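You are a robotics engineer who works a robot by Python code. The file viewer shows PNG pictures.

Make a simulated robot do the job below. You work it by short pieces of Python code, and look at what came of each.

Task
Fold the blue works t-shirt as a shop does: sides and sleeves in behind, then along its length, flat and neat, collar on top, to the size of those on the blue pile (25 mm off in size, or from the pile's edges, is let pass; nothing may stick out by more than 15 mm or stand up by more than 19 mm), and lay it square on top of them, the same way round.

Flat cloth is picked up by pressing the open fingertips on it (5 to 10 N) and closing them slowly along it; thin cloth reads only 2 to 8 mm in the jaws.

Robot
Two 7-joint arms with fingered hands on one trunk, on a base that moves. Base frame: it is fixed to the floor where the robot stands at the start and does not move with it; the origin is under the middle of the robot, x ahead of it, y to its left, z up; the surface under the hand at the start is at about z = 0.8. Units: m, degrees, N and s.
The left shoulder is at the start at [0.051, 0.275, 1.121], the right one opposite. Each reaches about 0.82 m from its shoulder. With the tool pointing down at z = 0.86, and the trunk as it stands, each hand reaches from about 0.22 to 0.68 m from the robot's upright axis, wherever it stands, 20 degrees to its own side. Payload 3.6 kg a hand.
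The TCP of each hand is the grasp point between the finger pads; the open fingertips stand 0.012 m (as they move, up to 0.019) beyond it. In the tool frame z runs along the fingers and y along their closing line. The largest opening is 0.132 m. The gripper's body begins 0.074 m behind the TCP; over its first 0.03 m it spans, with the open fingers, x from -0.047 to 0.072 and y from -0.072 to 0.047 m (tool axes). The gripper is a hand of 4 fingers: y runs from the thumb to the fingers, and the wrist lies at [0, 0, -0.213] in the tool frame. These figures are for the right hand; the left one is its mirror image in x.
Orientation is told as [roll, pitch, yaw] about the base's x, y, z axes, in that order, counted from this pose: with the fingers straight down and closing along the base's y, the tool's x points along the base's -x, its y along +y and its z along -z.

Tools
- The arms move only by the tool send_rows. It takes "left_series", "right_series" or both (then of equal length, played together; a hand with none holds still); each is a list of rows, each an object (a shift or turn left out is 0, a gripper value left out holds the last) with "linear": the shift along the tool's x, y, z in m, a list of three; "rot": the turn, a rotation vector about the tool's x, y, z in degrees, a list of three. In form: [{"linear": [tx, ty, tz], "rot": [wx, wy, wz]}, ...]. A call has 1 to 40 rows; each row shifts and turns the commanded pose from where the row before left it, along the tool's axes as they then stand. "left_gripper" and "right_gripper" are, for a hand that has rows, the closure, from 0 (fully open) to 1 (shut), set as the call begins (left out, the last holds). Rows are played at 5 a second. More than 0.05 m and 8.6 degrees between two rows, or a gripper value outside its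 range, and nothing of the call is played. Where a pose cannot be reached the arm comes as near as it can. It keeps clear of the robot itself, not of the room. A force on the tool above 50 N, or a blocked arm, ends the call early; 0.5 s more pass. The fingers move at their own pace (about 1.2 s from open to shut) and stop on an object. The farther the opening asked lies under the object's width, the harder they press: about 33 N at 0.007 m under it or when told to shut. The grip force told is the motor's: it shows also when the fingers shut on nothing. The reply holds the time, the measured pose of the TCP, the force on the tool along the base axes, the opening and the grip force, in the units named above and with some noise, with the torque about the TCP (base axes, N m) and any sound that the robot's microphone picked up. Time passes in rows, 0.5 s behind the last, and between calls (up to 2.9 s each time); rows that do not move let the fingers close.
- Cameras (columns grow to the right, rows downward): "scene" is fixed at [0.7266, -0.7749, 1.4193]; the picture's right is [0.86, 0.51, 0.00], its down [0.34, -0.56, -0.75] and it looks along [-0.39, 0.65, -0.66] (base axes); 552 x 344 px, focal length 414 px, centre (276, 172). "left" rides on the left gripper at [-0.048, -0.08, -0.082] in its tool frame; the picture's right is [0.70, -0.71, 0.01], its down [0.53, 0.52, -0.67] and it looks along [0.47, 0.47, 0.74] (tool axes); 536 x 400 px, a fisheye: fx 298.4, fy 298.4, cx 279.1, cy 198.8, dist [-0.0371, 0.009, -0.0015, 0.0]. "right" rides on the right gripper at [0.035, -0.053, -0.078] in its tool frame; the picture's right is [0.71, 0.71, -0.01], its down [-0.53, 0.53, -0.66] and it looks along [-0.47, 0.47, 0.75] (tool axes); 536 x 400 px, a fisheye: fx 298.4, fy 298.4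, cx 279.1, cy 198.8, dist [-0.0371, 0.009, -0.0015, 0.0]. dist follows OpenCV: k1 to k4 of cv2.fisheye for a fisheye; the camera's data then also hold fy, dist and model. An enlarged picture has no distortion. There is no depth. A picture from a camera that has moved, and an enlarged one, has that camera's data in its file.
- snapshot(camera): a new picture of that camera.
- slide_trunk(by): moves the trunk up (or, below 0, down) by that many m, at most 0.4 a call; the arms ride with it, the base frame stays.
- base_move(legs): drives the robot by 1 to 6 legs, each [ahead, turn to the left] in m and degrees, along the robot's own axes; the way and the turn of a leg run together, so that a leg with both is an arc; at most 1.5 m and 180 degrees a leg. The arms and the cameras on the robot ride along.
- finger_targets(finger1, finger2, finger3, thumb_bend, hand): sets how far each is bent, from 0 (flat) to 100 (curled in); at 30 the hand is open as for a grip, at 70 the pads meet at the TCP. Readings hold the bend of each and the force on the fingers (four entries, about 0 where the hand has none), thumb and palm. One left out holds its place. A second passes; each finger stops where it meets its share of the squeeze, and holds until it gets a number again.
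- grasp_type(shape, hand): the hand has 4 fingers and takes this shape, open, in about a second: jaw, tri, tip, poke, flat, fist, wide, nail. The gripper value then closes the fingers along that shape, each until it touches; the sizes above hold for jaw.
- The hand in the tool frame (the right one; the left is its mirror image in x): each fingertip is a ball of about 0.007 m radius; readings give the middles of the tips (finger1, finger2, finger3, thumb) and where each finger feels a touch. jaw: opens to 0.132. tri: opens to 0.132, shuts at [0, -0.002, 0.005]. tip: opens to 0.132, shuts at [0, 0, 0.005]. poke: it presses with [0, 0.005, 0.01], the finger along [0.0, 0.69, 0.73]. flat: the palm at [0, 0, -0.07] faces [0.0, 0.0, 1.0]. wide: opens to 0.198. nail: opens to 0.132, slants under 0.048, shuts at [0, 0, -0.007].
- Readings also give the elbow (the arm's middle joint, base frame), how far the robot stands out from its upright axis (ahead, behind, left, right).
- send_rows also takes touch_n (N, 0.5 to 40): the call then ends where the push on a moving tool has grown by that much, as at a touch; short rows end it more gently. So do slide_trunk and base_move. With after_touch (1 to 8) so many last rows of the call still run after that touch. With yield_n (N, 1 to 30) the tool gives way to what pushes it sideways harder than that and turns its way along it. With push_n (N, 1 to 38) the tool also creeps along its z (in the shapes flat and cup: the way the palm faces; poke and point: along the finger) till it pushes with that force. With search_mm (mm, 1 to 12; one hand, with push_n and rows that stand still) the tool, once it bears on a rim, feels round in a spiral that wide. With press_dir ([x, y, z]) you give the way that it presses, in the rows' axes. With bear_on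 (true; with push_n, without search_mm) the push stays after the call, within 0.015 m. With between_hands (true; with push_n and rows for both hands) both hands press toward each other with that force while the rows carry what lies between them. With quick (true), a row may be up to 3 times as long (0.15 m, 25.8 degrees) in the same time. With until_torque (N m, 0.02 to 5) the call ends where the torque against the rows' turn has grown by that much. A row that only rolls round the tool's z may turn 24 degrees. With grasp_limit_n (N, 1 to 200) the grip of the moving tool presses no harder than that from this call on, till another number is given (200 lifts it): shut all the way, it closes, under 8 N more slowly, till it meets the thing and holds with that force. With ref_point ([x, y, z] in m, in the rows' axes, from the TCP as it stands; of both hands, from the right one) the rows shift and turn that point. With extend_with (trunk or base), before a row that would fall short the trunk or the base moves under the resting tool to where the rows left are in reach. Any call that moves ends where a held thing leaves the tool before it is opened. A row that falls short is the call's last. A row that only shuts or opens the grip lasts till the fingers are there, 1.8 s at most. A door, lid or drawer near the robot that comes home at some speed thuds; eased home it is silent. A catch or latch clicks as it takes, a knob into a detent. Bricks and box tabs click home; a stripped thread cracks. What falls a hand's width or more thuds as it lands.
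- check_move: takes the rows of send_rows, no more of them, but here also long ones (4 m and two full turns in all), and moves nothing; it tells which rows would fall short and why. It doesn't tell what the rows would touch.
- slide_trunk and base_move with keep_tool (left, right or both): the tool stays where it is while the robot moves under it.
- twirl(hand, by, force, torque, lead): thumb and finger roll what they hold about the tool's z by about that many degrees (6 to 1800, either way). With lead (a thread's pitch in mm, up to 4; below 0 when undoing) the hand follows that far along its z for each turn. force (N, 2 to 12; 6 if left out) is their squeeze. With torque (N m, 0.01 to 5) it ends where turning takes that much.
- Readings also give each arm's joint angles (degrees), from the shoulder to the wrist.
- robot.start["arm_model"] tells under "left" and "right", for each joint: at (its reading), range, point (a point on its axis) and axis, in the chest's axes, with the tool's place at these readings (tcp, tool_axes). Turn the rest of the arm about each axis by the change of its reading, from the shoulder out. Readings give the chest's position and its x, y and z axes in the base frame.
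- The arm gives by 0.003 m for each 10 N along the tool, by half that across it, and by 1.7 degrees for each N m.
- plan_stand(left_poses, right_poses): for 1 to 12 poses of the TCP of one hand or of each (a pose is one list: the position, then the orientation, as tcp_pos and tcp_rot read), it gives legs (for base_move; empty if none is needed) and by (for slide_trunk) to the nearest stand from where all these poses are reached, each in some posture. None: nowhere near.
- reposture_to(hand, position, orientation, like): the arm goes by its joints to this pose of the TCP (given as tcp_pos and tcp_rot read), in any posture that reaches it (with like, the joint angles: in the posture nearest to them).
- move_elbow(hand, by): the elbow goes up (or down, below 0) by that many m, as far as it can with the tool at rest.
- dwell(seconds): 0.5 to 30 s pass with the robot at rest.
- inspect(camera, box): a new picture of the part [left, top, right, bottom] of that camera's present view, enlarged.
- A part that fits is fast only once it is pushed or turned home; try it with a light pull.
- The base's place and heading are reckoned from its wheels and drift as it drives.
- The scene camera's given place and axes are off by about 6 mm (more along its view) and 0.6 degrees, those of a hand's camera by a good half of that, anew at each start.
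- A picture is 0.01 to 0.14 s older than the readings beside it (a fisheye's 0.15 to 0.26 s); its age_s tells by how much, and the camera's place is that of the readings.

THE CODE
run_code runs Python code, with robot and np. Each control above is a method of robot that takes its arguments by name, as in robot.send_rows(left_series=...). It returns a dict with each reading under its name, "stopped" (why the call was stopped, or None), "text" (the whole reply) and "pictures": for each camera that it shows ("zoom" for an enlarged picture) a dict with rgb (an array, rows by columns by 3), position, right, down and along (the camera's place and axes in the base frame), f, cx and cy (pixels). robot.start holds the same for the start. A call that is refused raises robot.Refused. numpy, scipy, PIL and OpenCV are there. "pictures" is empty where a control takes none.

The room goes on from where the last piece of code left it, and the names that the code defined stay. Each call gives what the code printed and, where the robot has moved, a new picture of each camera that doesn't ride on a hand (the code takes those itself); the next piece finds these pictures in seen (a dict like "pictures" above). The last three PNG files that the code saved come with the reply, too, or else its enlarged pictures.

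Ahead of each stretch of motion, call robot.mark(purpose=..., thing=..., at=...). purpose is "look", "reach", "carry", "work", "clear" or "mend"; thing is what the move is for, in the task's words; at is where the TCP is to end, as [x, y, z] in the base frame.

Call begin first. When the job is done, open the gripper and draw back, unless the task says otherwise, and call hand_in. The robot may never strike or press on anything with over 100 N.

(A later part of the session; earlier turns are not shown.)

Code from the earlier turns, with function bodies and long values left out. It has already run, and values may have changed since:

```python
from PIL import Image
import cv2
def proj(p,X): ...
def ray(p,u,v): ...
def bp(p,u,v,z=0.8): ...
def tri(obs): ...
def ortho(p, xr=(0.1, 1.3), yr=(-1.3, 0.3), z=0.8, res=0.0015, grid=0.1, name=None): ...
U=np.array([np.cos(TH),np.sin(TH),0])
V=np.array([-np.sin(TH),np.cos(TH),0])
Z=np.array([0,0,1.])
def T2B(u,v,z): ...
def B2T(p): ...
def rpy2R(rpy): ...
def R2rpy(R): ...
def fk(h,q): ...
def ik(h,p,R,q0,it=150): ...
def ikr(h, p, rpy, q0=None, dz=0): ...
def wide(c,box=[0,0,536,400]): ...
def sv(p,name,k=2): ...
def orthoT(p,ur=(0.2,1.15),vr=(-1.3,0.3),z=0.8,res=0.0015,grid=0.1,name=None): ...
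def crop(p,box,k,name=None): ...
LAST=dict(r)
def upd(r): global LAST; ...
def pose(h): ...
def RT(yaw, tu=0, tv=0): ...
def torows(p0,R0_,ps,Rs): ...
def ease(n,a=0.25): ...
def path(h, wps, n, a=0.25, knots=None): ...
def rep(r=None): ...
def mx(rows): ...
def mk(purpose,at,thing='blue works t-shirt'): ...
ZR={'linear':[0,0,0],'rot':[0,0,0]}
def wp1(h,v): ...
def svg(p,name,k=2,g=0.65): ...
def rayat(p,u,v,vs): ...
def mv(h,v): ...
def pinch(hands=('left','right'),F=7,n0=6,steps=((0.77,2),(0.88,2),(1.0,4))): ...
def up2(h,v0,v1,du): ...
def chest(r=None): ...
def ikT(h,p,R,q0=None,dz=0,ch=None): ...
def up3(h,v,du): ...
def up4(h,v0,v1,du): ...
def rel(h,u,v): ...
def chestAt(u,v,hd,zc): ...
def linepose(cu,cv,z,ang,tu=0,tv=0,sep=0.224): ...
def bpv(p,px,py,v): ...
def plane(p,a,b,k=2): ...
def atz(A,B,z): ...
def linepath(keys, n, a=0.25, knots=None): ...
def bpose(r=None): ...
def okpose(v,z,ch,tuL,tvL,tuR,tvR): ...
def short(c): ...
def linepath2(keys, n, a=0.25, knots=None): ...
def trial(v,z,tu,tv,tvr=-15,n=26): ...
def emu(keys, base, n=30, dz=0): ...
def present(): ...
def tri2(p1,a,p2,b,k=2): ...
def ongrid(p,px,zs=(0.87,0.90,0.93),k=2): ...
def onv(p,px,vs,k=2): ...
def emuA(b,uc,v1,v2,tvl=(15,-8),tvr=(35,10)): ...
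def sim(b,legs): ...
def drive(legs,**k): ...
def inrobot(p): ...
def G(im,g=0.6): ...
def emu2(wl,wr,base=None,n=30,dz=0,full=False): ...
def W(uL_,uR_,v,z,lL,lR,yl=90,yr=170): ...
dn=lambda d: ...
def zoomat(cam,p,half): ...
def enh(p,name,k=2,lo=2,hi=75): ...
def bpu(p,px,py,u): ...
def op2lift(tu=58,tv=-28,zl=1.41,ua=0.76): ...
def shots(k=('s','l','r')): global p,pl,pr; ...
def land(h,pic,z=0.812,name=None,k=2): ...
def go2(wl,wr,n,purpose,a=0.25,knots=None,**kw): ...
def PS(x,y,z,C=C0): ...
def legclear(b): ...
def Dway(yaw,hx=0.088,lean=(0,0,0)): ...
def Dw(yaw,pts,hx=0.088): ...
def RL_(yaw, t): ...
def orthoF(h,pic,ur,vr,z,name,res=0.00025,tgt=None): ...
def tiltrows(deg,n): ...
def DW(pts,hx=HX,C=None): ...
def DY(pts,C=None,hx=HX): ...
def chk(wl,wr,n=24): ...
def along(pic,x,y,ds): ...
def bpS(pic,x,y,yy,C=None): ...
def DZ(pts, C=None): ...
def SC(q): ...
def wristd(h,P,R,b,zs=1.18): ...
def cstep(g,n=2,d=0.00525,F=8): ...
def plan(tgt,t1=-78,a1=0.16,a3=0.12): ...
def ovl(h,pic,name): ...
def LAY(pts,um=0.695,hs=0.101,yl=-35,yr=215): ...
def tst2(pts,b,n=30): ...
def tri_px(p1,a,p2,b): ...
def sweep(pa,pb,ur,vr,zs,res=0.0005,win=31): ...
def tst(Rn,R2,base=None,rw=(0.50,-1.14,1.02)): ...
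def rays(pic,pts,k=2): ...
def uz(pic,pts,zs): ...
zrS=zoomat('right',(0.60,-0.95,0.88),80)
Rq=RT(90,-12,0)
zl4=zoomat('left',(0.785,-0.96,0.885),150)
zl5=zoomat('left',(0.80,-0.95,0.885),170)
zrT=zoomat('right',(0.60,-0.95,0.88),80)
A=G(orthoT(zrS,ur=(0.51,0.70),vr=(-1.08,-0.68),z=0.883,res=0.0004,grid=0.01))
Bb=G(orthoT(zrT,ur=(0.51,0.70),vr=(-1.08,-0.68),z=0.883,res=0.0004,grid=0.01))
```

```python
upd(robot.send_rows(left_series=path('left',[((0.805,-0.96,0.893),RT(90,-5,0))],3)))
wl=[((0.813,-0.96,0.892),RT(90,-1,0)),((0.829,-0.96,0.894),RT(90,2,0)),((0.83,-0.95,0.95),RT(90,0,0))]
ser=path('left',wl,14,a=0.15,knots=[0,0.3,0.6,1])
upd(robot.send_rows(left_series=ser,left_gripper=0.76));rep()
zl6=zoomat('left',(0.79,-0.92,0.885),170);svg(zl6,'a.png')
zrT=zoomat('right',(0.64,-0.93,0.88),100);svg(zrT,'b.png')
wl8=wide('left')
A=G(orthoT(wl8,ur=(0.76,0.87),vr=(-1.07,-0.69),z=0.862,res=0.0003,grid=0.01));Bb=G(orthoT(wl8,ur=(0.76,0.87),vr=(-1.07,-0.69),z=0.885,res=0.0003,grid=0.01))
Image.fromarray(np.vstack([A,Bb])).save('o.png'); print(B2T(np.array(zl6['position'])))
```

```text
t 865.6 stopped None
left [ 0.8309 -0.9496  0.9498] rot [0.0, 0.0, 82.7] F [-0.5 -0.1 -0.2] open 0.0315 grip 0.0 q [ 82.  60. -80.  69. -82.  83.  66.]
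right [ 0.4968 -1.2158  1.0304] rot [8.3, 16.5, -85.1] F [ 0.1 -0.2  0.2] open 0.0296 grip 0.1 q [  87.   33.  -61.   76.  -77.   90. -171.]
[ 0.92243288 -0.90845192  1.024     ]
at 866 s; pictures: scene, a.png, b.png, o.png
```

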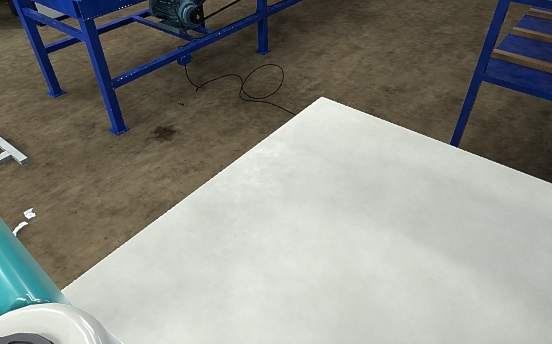

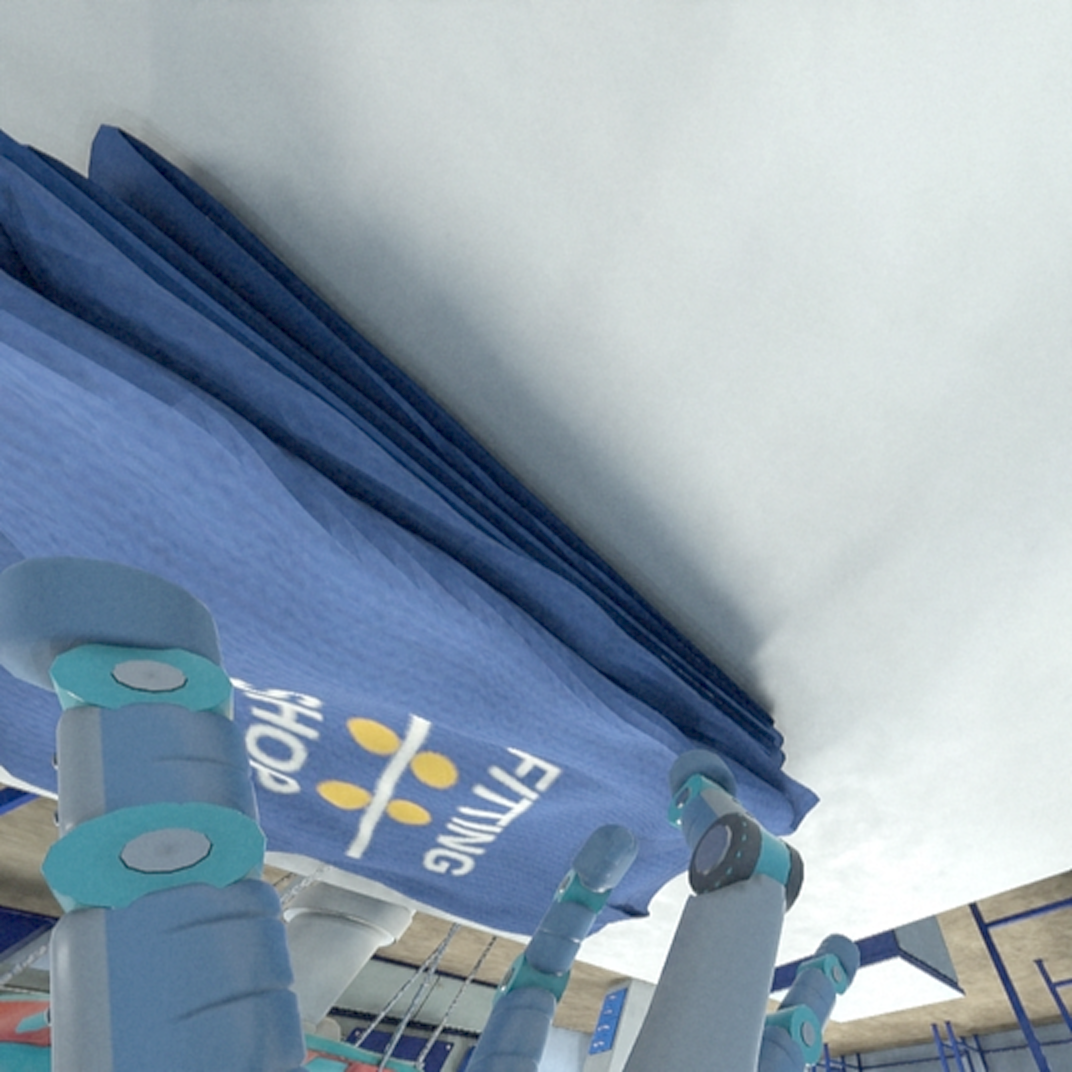

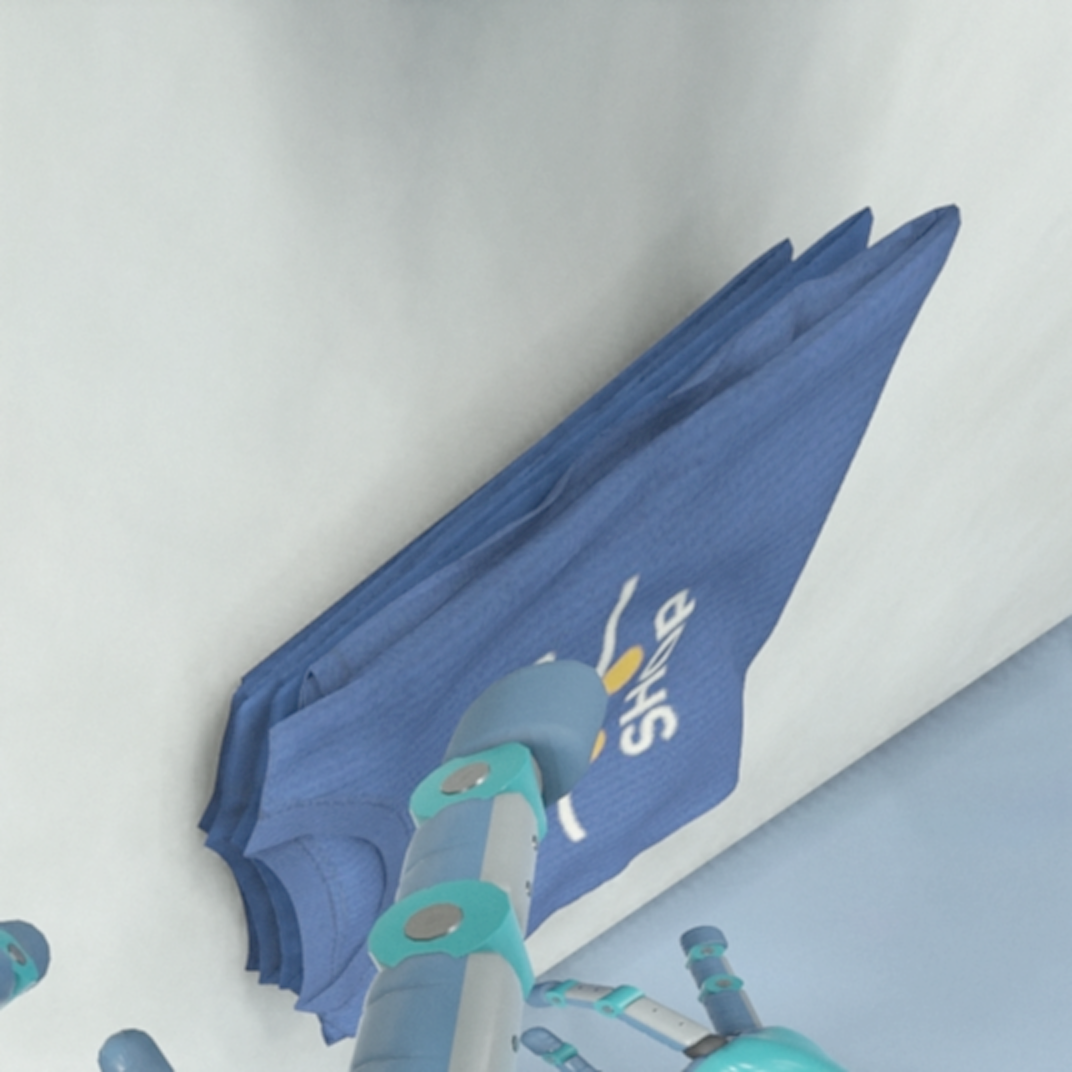

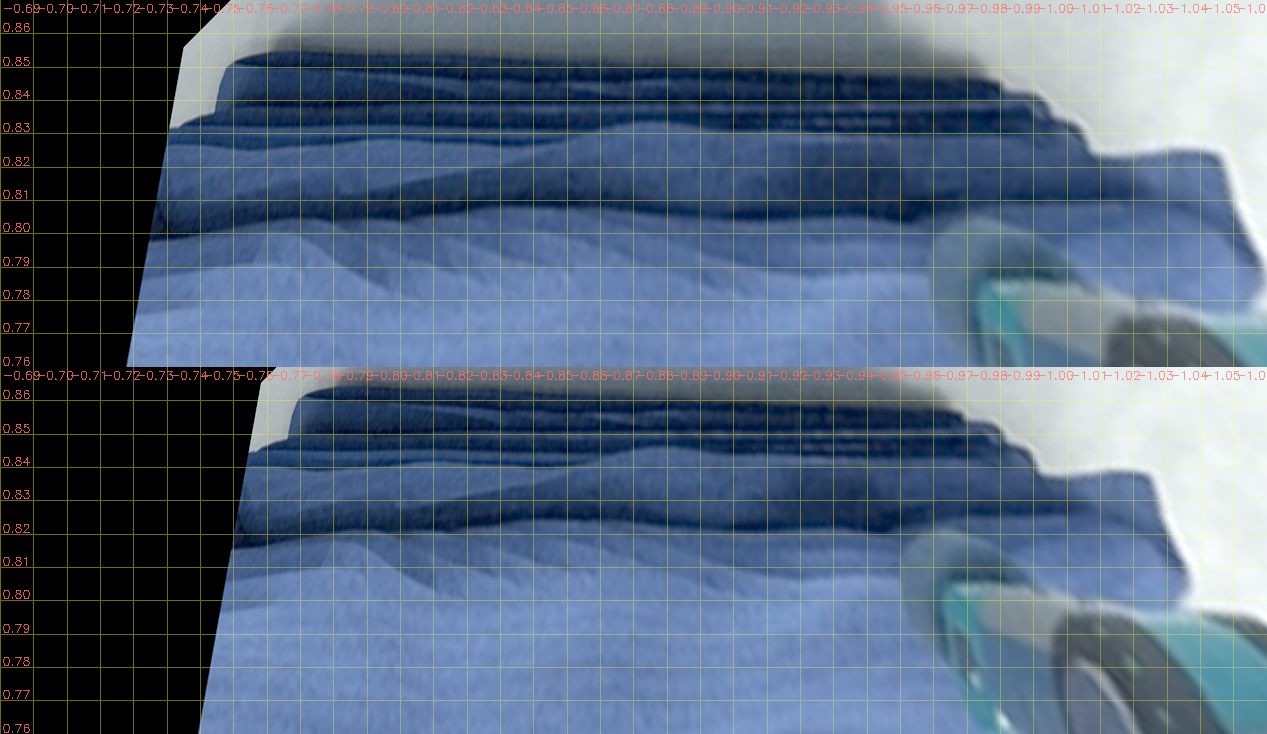

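```python
ok=go2([((0.80,-0.85,1.03),RT(120,0,0)),((0.75,-0.70,1.04),RT(165,0,0))],None,15,'look',knots=[0,0.5,1])
if ok:
    wlA=wide('left');svg(wlA,'l.png')
    zlB=zoomat('left',(0.69,-0.78,0.885),130);svg(zlB,'a.png')
    A=G(orthoT(wlA,ur=(0.50,0.88),vr=(-1.10,-0.64),z=0.883,res=0.0004,grid=0.02))
    Image.fromarray(A).save('o.png');print(B2T(np.array(wlA['position'])),B2T(np.array(LAST['left_elbow'])))
```

```text
15 [(0.029, 8.0)] OK
t 869.1 stopped None
left [ 0.7473 -0.7006  1.0386] rot [0.2, 0.4, 158.2] F [-0.4  0.1  0.2] open 0.0315 grip 0.1 q [ 80. 112. -78. 114. -73.  84. 136.]
right [ 0.4966 -1.2156  1.03  ] rot [8.3, 16.5, -85.1] F [ 0.  -0.1  0.3] open 0.0296 grip 0.0 q [  87.   33.  -61.   76.  -77.   90. -171.]
[ 0.72985273 -0.60237511  1.111     ] [ 0.57948778 -0.46211484  1.271     ]
at 869 s; pictures: scene, l.png, a.png, o.png
```

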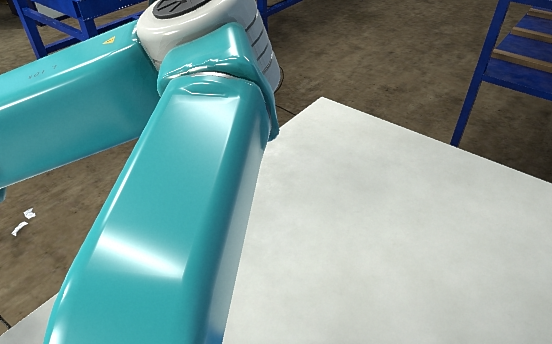

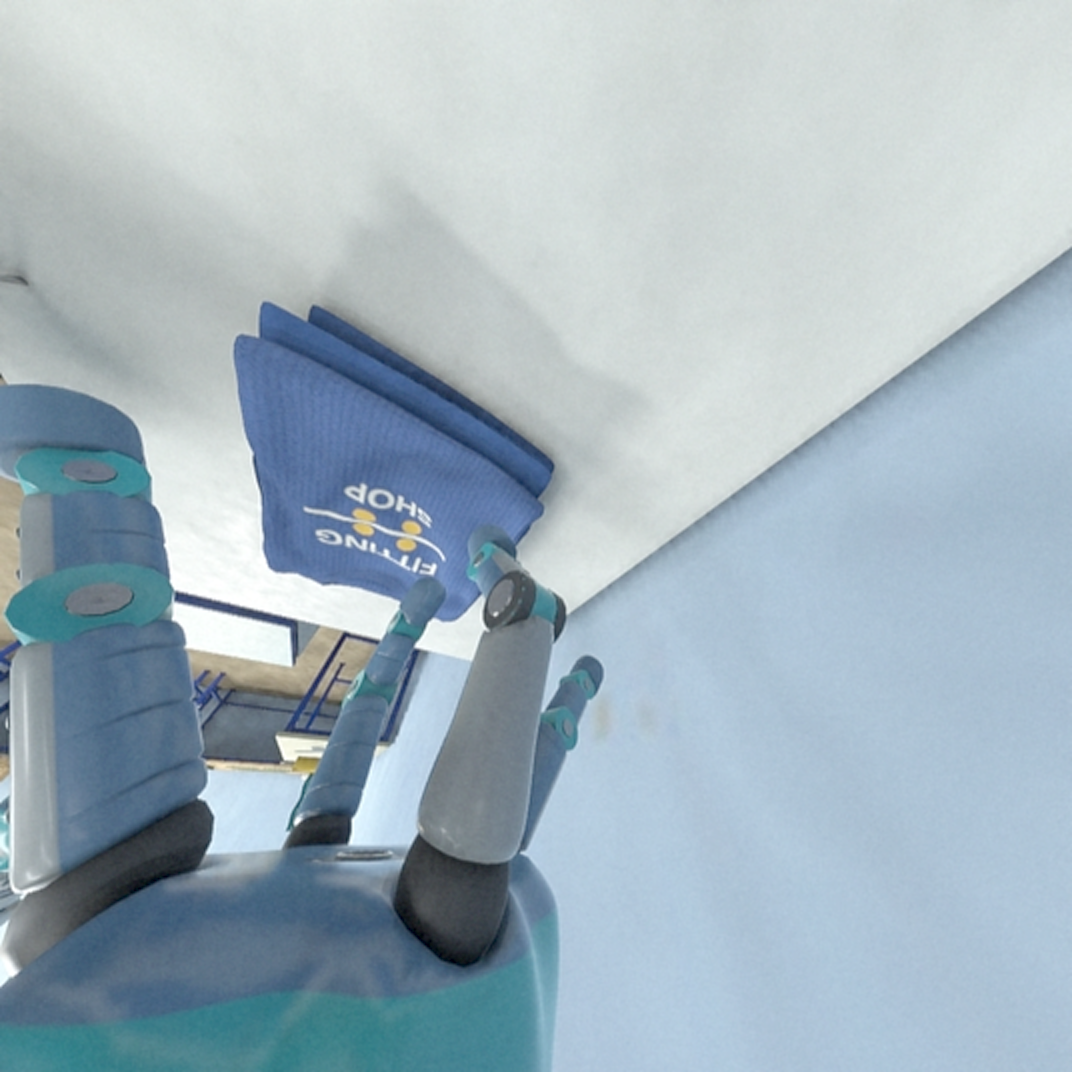

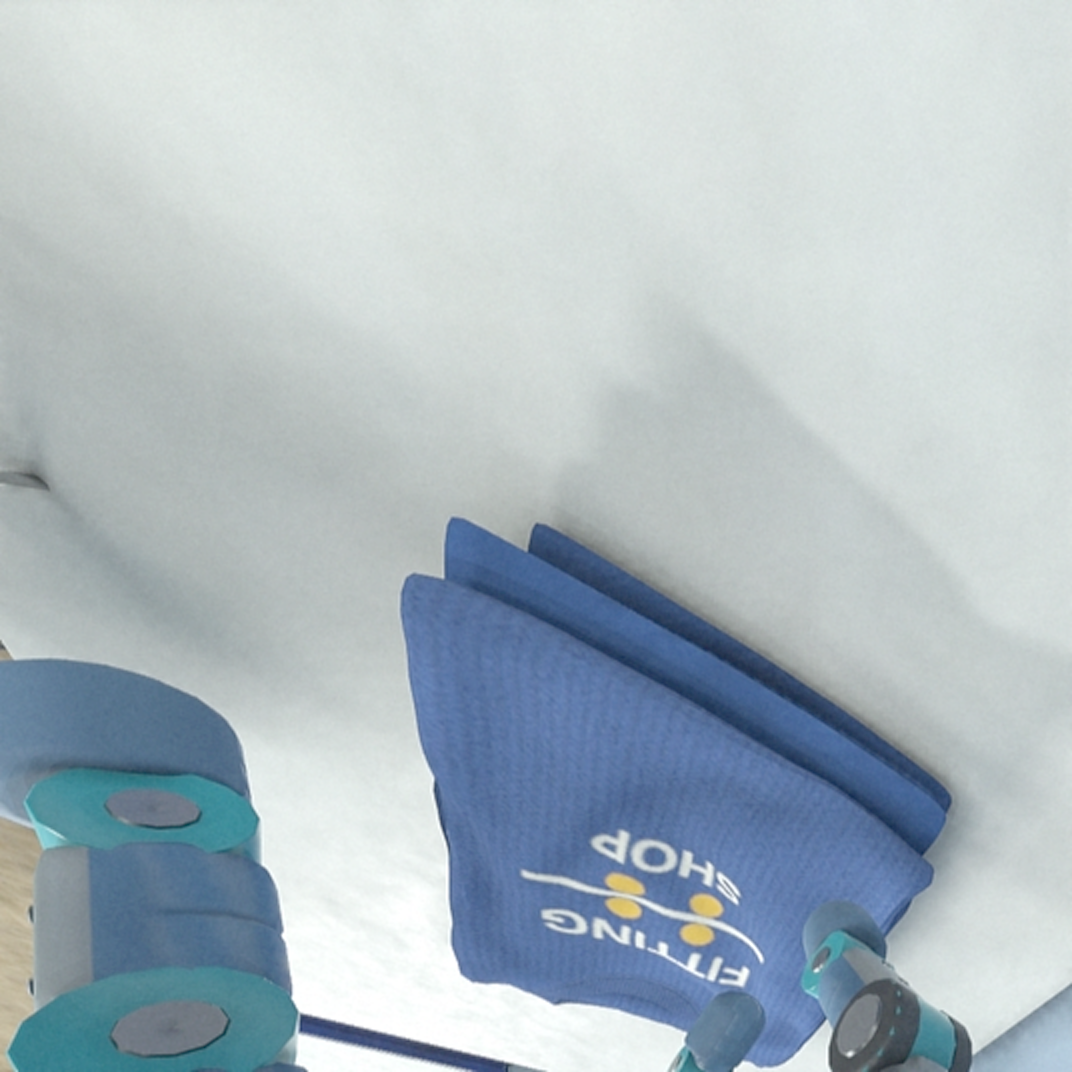

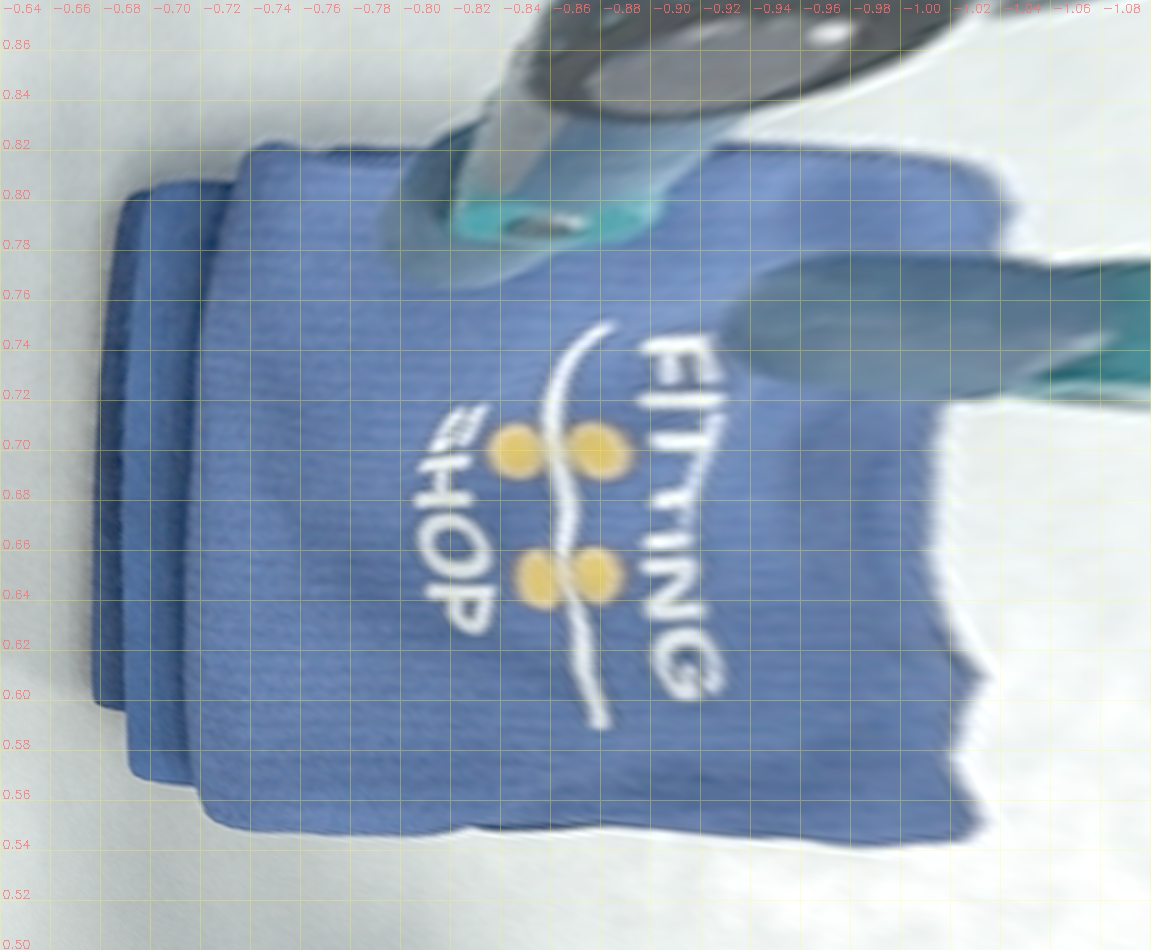

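```python
ok=go2([((0.75,-0.61,0.97),RT(170,0,0)),((0.74,-0.57,0.862),RT(175,0,-8))],None,13,'look',knots=[0,0.5,1])
if ok:
    wlB=wide('left');svg(wlB,'l.png')
    zlC=zoomat('left',(0.69,-0.76,0.885),120);svg(zlC,'a.png');print(B2T(np.array(wlB['position'])),B2T(np.array(LAST['left_elbow'])))
```

```text
13 [(0.025, 1.9)] OK
t 872.0 stopped None
left [ 0.74   -0.5684  0.8635] rot [7.8, 0.7, 167.5] F [-0.5  0.   0.1] open 0.0315 grip 0.2 q [  67.  119. -108.  108.  -68.   43.  114.]
right [ 0.4965 -1.2157  1.0301] rot [8.3, 16.5, -85.1] F [-0.1  0.1  0.2] open 0.0296 grip 0.1 q [  87.   33.  -61.   76.  -77.   90. -171.]
[ 0.70547618 -0.46686173  0.9253    ] [ 0.54759975 -0.43469525  1.2671    ]
at 872 s; pictures: scene, l.png, a.png
```

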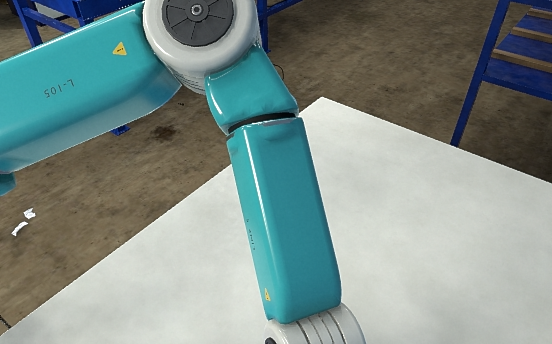

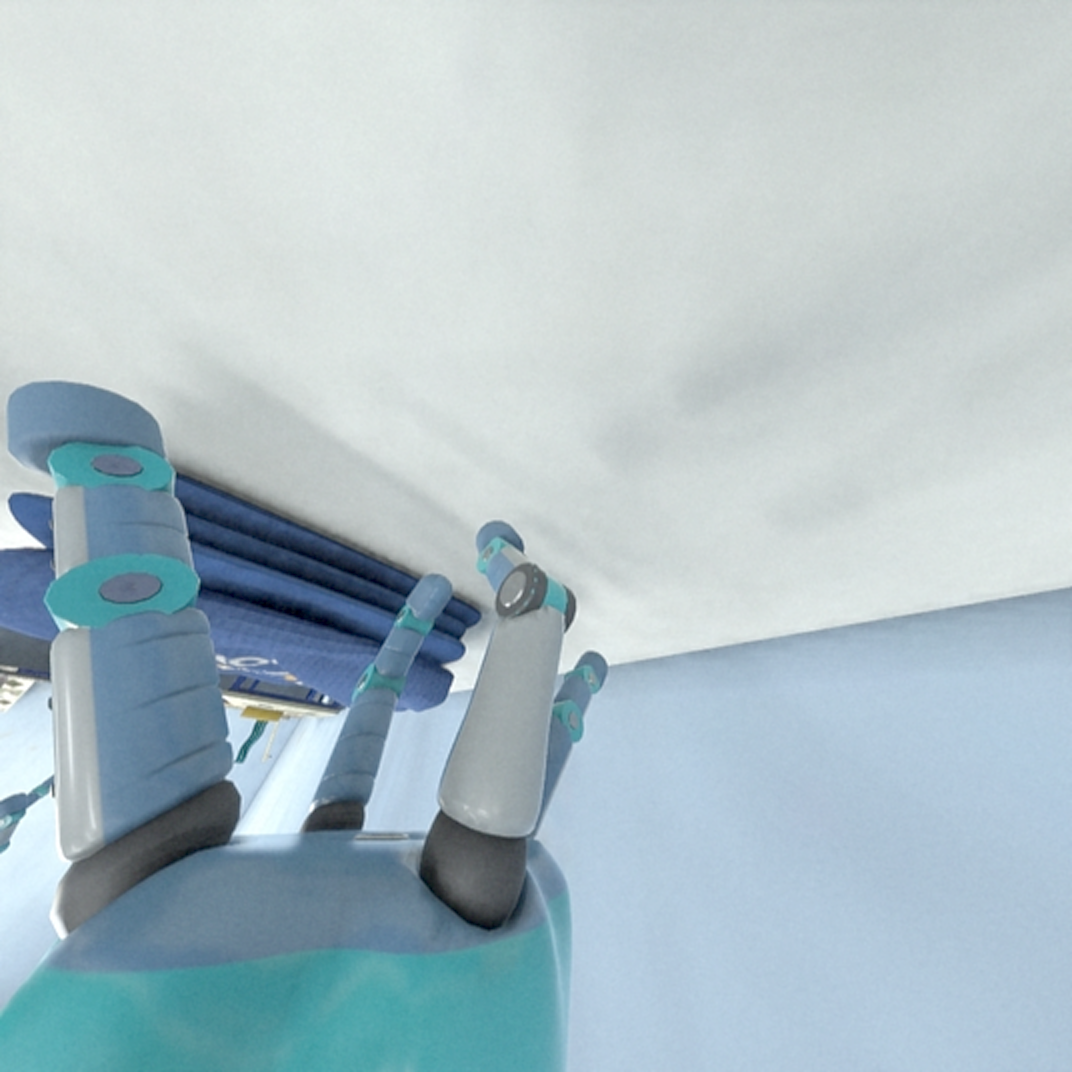

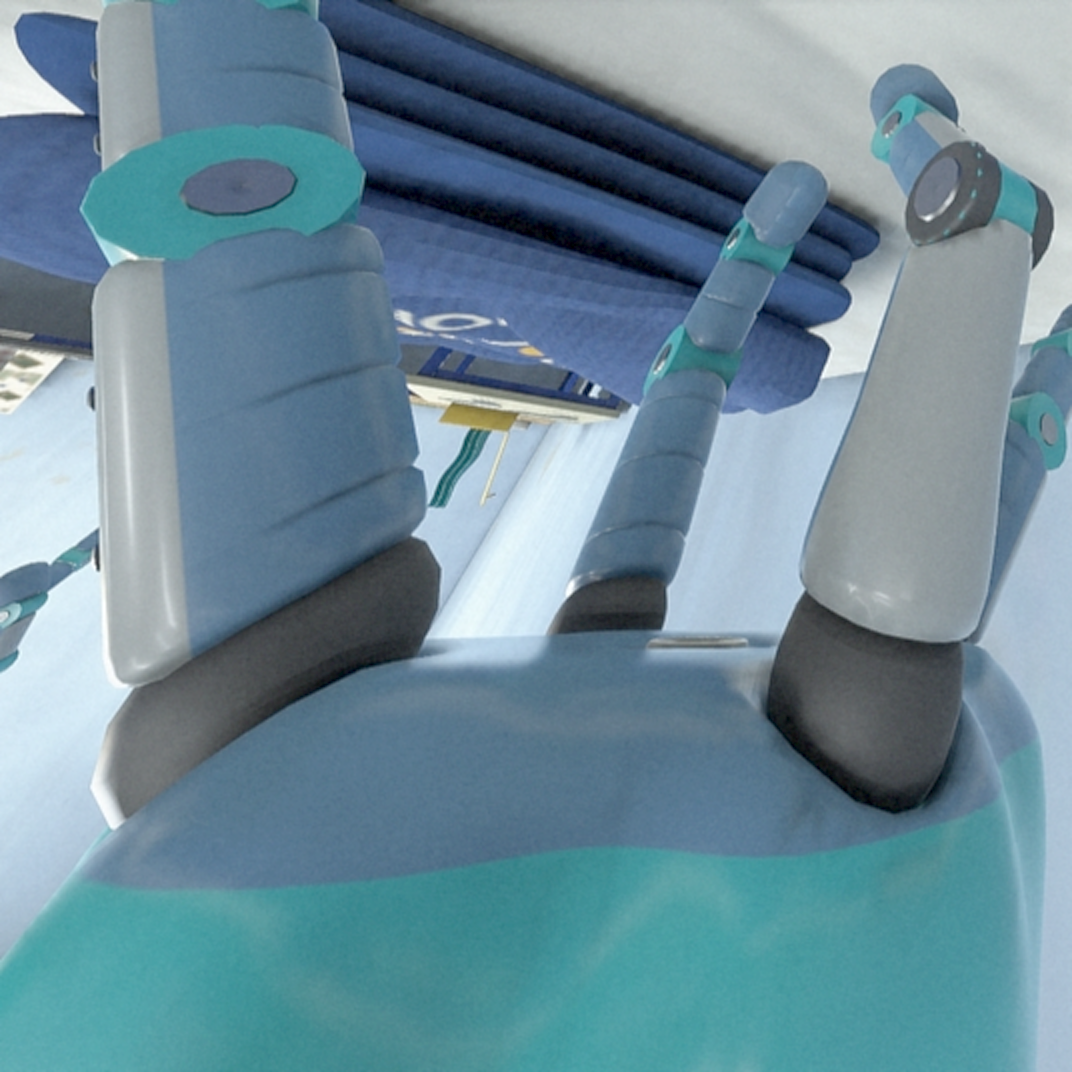

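```python
def vprof(pic,v=None,u=None,r=(0.52,0.86),zr=(0.79,0.94),res=0.0003):
    xs=np.arange(r[0],r[1],res);zs=np.arange(zr[1],zr[0],-res);Xx,Zz=np.meshgrid(xs,zs)
    X=(Xx[...,None]*U+v*V if v is not None else u*U+Xx[...,None]*V)+Zz[...,None]*Z
    uv=proj(pic,X).astype(np.float32);im=G(cv2.remap(np.ascontiguousarray(pic['rgb']),uv[...,0],uv[...,1],cv2.INTER_CUBIC),0.5).copy();ov=im.copy()
    for z in np.arange(np.ceil(zr[0]*100)/100,zr[1],0.01):
        y=int(round((zr[1]-z)/res));cv2.line(ov,(0,y),(im.shape[1],y),(255,255,0),1);cv2.putText(im,f'{z:.2f}',(2,y-2),0,0.4,(255,0,0),1)
    for x in np.arange(np.ceil(r[0]*50)/50,r[1],0.02):
        c=int(round((x-r[0])/res));cv2.line(ov,(c,0),(c,im.shape[0]),(255,255,0),1);cv2.putText(im,f'{x:.2f}',(c+2,12),0,0.4,(255,0,0),1)
    return cv2.addWeighted(im,0.75,ov,0.25,0)
zlD=zoomat('left',(0.70,-0.72,0.86),150)
Image.fromarray(np.vstack([vprof(zlD,v=-0.725),vprof(zlD,v=-0.90,zr=(0.85,0.94))])).save('o.png')
zrU=zoomat('right',(0.72,-0.80,0.89),60);svg(zrU,'b.png')
```

```text
at 872 s; pictures: o.png, b.png
```

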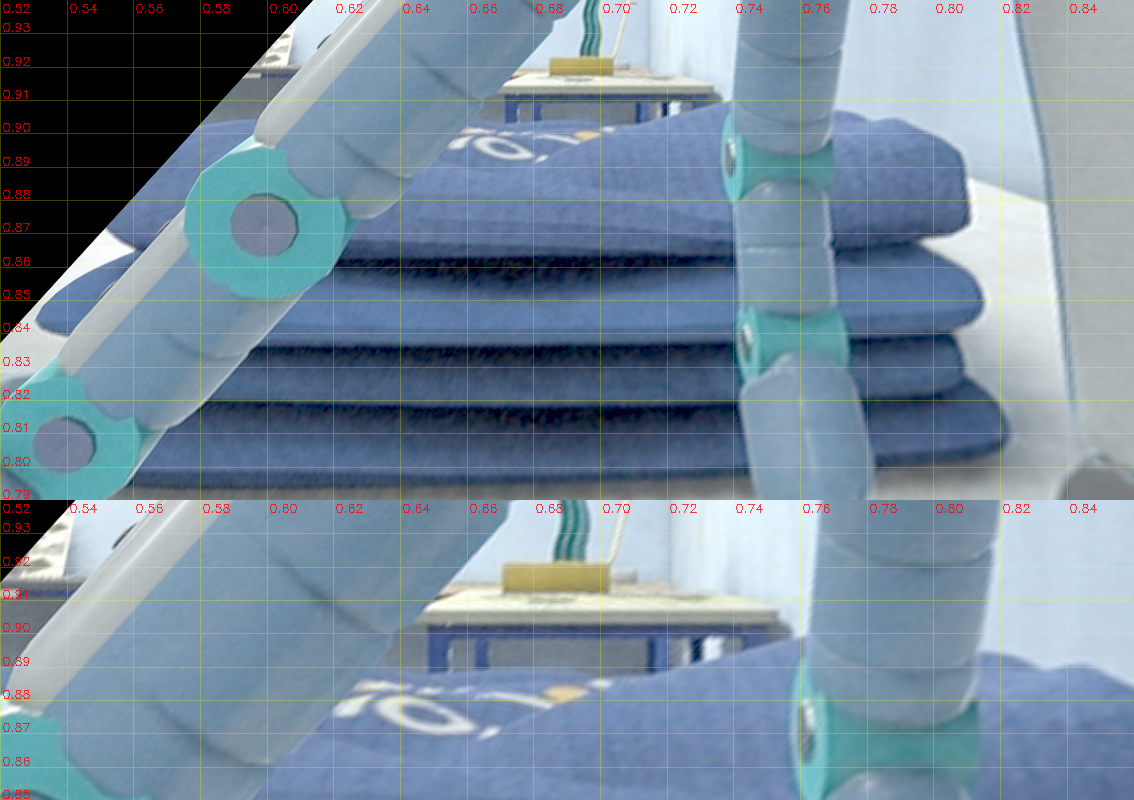

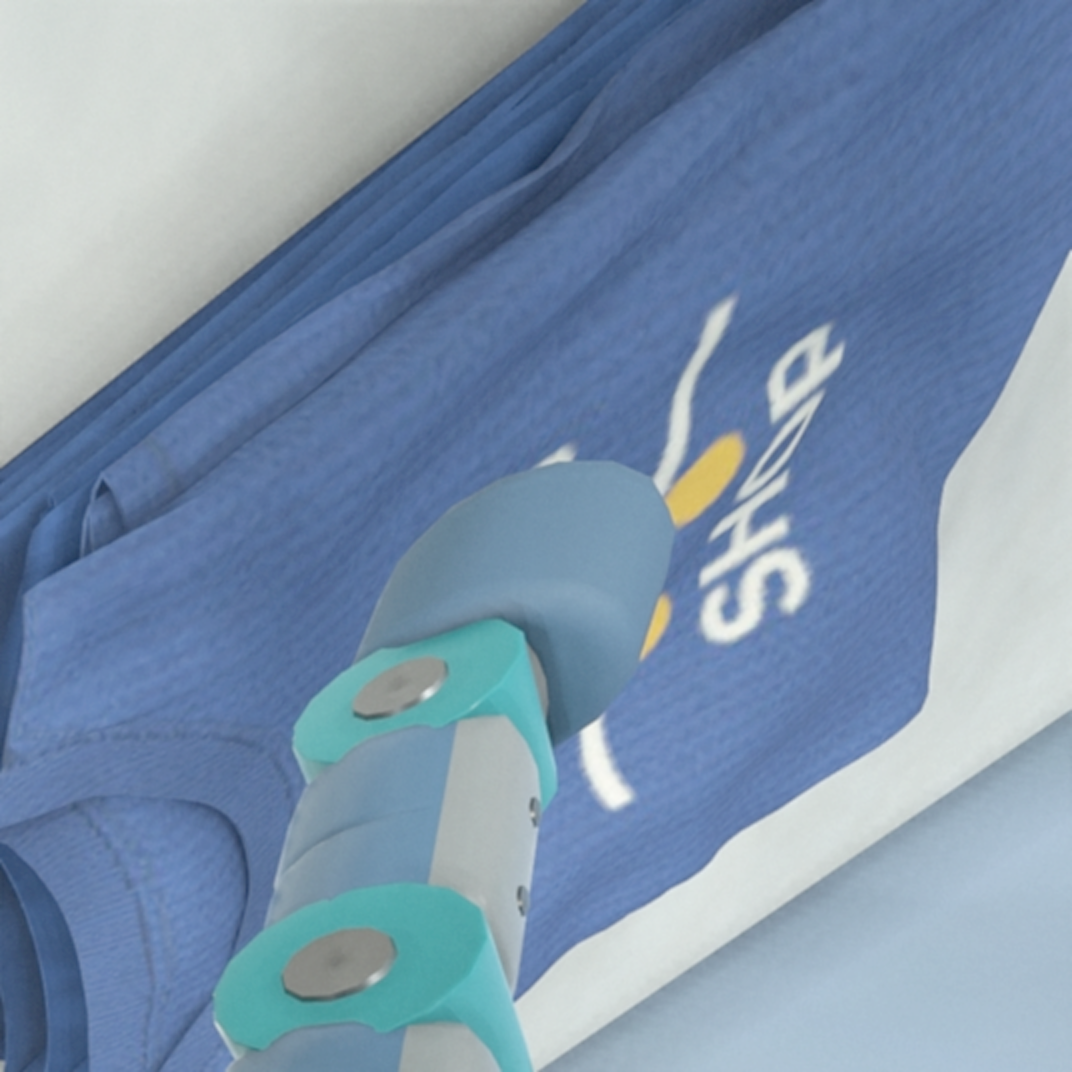

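```python
def tiles(cam,half=48,ur=(0.57,0.81),vr=(-1.02,-0.74),nu=3,nv=4):
    f=robot.snapshot(camera=cam)['pictures'][cam];out=[];H,Wd=f['rgb'].shape[:2];done=[]
    for u in np.linspace(*ur,nu):
        for v in np.linspace(*vr,nv):
            x,y=proj(f,T2B(u,v,0.89));x=np.clip(x,half,Wd-half);y=np.clip(y,half,H-half)
            if any(abs(x-a)<half*0.6 and abs(y-b)<half*0.6 for a,b in done): continue
            done.append((x,y));out.append(wide(cam,[int(x-half),int(y-half),int(x+half),int(y+half)]))
    return out
ok=go2([((0.745,-0.62,0.96),RT(172,0,-3)),((0.76,-0.74,1.01),RT(170,0,0))],None,12,'look',knots=[0,0.45,1])
if ok:
    T1=tiles('left',nu=4,nv=5);W1=wide('left');print(len(T1))
    ok=go2([((0.69,-0.75,1.01),RT(175,0,0))],None,6,'look')
    T2=tiles('left',nu=4,nv=5);W2=wide('left');print(len(T2))
    svg(W1,'a.png');svg(W2,'b.png');svg(T2[len(T2)//2],'c.png')
```

```text
12 [(0.028, 1.4)] OK
t 874.8 stopped None
left [ 0.7609 -0.7408  1.0088] rot [0.0, 0.0, 162.9] F [-0.2 -0.1 -0.1] open 0.0315 grip 0.0 q [ 81. 103. -81. 110. -76.  81. 145.]
right [ 0.4966 -1.2158  1.0298] rot [8.3, 16.5, -85.1] F [-0.   0.1  0.3] open 0.0296 grip 0.0 q [  87.   33.  -61.   76.  -77.   90. -171.]
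15
6 [(0.015, 1.1)] OK
t 876.3 stopped None
left [ 0.6896 -0.7503  1.0106] rot [0.1, 0.0, 167.6] F [-0.7 -0.1 -0.4] open 0.0315 grip 0.0 q [ 81. 107. -79. 126. -76.  80. 162.]
right [ 0.4966 -1.2155  1.0299] rot [8.3, 16.5, -85.1] F [0.  0.  0.3] open 0.0296 grip 0.1 q [  87.   33.  -61.   76.  -77.   90. -171.]
17
at 876 s; pictures: scene, a.png, b.png, c.png
```

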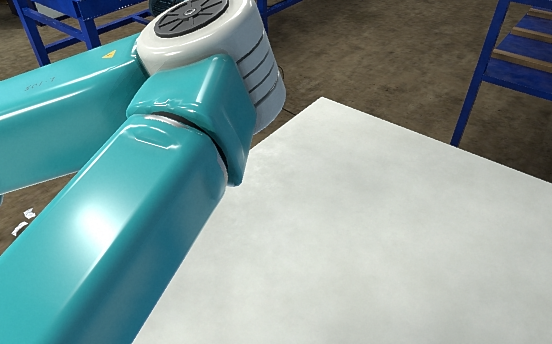

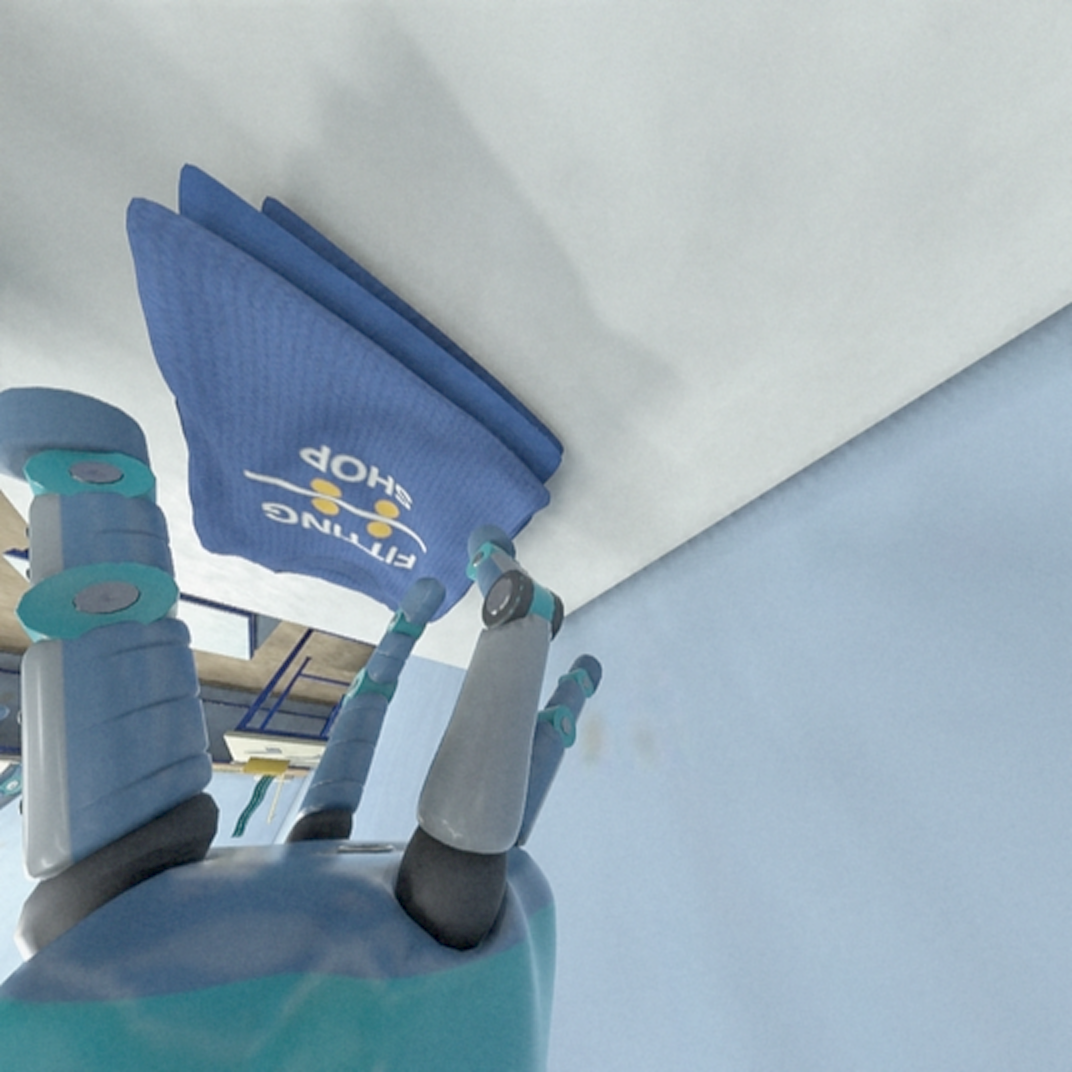

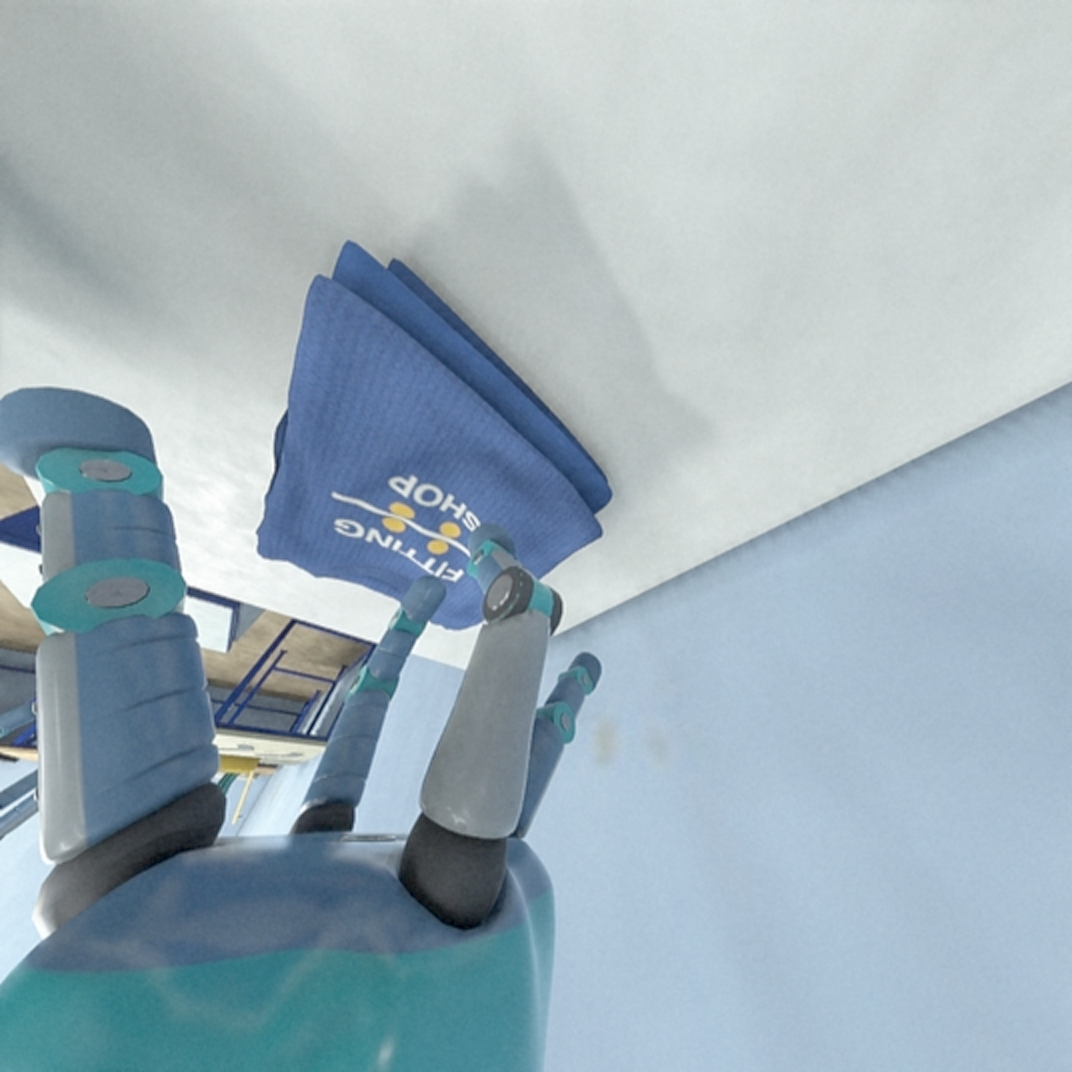

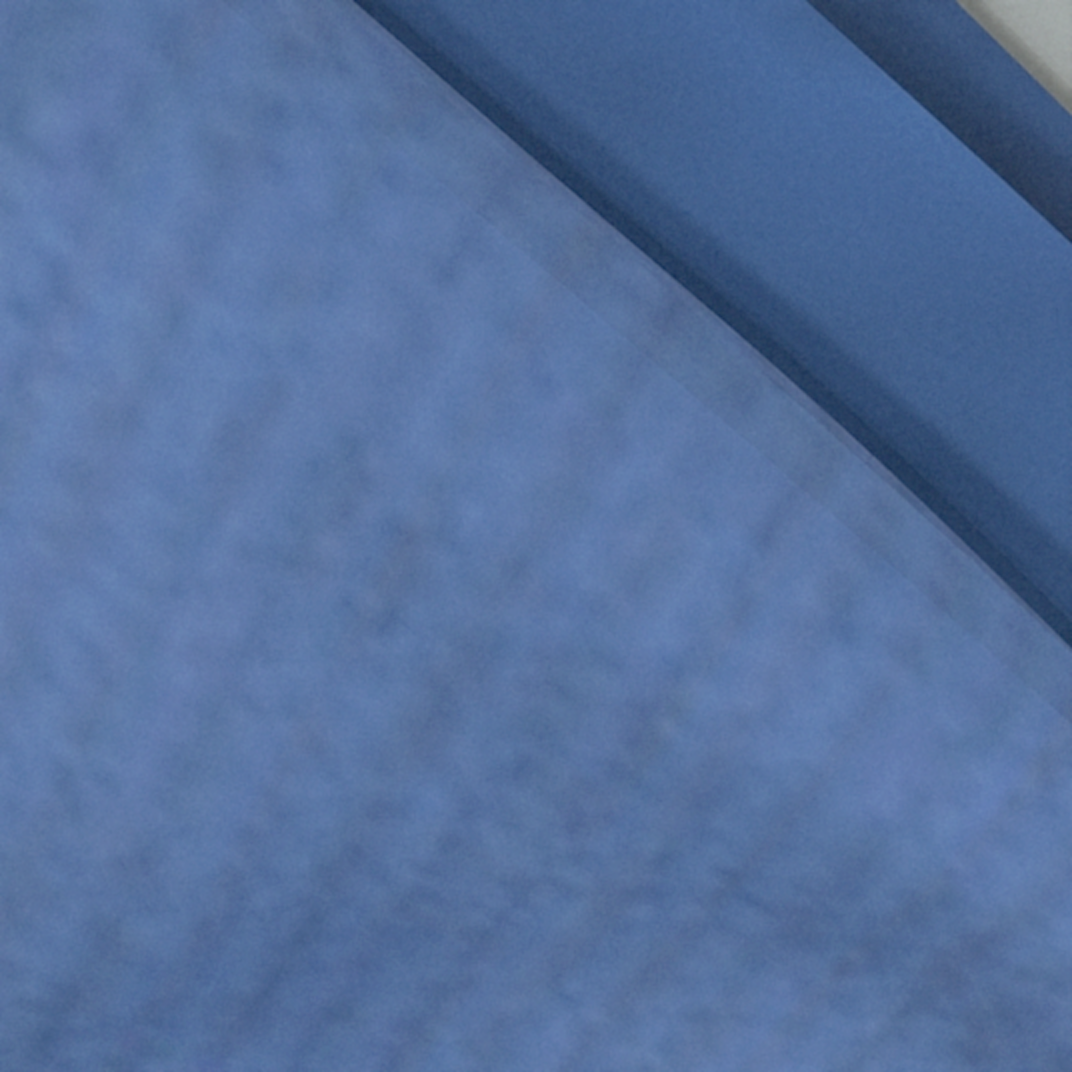

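```python
def merge(T):
    # one virtual pinhole picture, looking straight down, from tiles taken at one pose
    o=np.mean([np.array(t['position']) for t in T],0);oT=B2T(o);res=0.0004;z0=0.89
    us=np.arange(0.90,0.48,-res);vs=np.arange(-0.64,-1.14,-res);Vv,Uu=np.meshgrid(vs,us);X=Uu[...,None]*U+Vv[...,None]*V+z0*Z
    acc=np.zeros(Uu.shape,np.float32);ws=np.zeros(Uu.shape,np.float32)
    for t in T:
        g=t['rgb'].astype(np.float32).mean(2);g=cv2.GaussianBlur(g,(0,0),1.0);g=np.log(g+5)
        uv=proj(t,X).astype(np.float32);H,Wd=g.shape
        w=np.clip(np.minimum(np.minimum(uv[...,0],Wd-1-uv[...,0]),np.minimum(uv[...,1],H-1-uv[...,1])),0,60)
        acc+=w*cv2.remap(g,uv[...,0],uv[...,1],cv2.INTER_LINEAR);ws+=w
    im=acc/np.maximum(ws,1e-3);f=cv2.GaussianBlur(im,(0,0),1.2)-cv2.GaussianBlur(im,(0,0),7)
    f=np.clip(f,-0.03,0.03)*(cv2.erode((ws>0).astype(np.uint8),np.ones((21,21)))>0)
    return dict(o=oT,f=f.astype(np.float32),im=im,res=res,z0=z0)
def atz(M,Uu,Vv,z,d=(0,0)):
    o=M['o'];s=(o[2]-M['z0'])/(o[2]-z);u=o[0]+(Uu-o[0])*s+d[0];v=o[1]+(Vv-o[1])*s+d[1]
    return cv2.remap(M['f'],((-0.64-v)/M['res']).astype(np.float32),((0.90-u)/M['res']).astype(np.float32),cv2.INTER_LINEAR)
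def hmap(M1,M2,d=(0,0),zs=np.arange(0.866,0.925,0.001),win=23,res=0.0006):
    Vv,Uu=np.meshgrid(np.arange(-0.69,-1.08,-res),np.arange(0.85,0.53,-res));C=[]
    f=lambda x:cv2.GaussianBlur(x,(0,0),win/3)
    for z in zs:
        A=atz(M1,Uu,Vv,z);Bb=atz(M2,Uu,Vv,z,d);C.append(f(A*Bb)/np.sqrt(f(A*A)*f(Bb*Bb)+1e-12))
    C=np.array(C);return zs[C.argmax(0)],C.max(0),Uu,Vv
M1=merge(T1);M2=merge(T2);print(M1['o'],M2['o'])
for dv in (-0.003,-0.002,-0.001,0,0.001,0.002,0.003):
    zz,cc,Uu,Vv=hmap(M1,M2,(0,dv),zs=np.arange(0.87,0.92,0.0015),res=0.001,win=14);m=(Uu>0.57)&(Uu<0.75)&(Vv<-0.74)&(Vv>-0.98);print(dv,cc[m].mean().round(3),np.median(zz[m]).round(4))
```

```text
[ 0.73598456 -0.6437327   1.0825    ] [ 0.65687753 -0.65503657  1.0854    ]
-0.003 0.629 0.8835
-0.002 0.744 0.885
-0.001 0.788 0.8835
0 0.691 0.885
0.001 0.579 0.8835
0.002 0.525 0.885
0.003 0.5 0.888
at 876 s; pictures: none, as the robot has not moved
```

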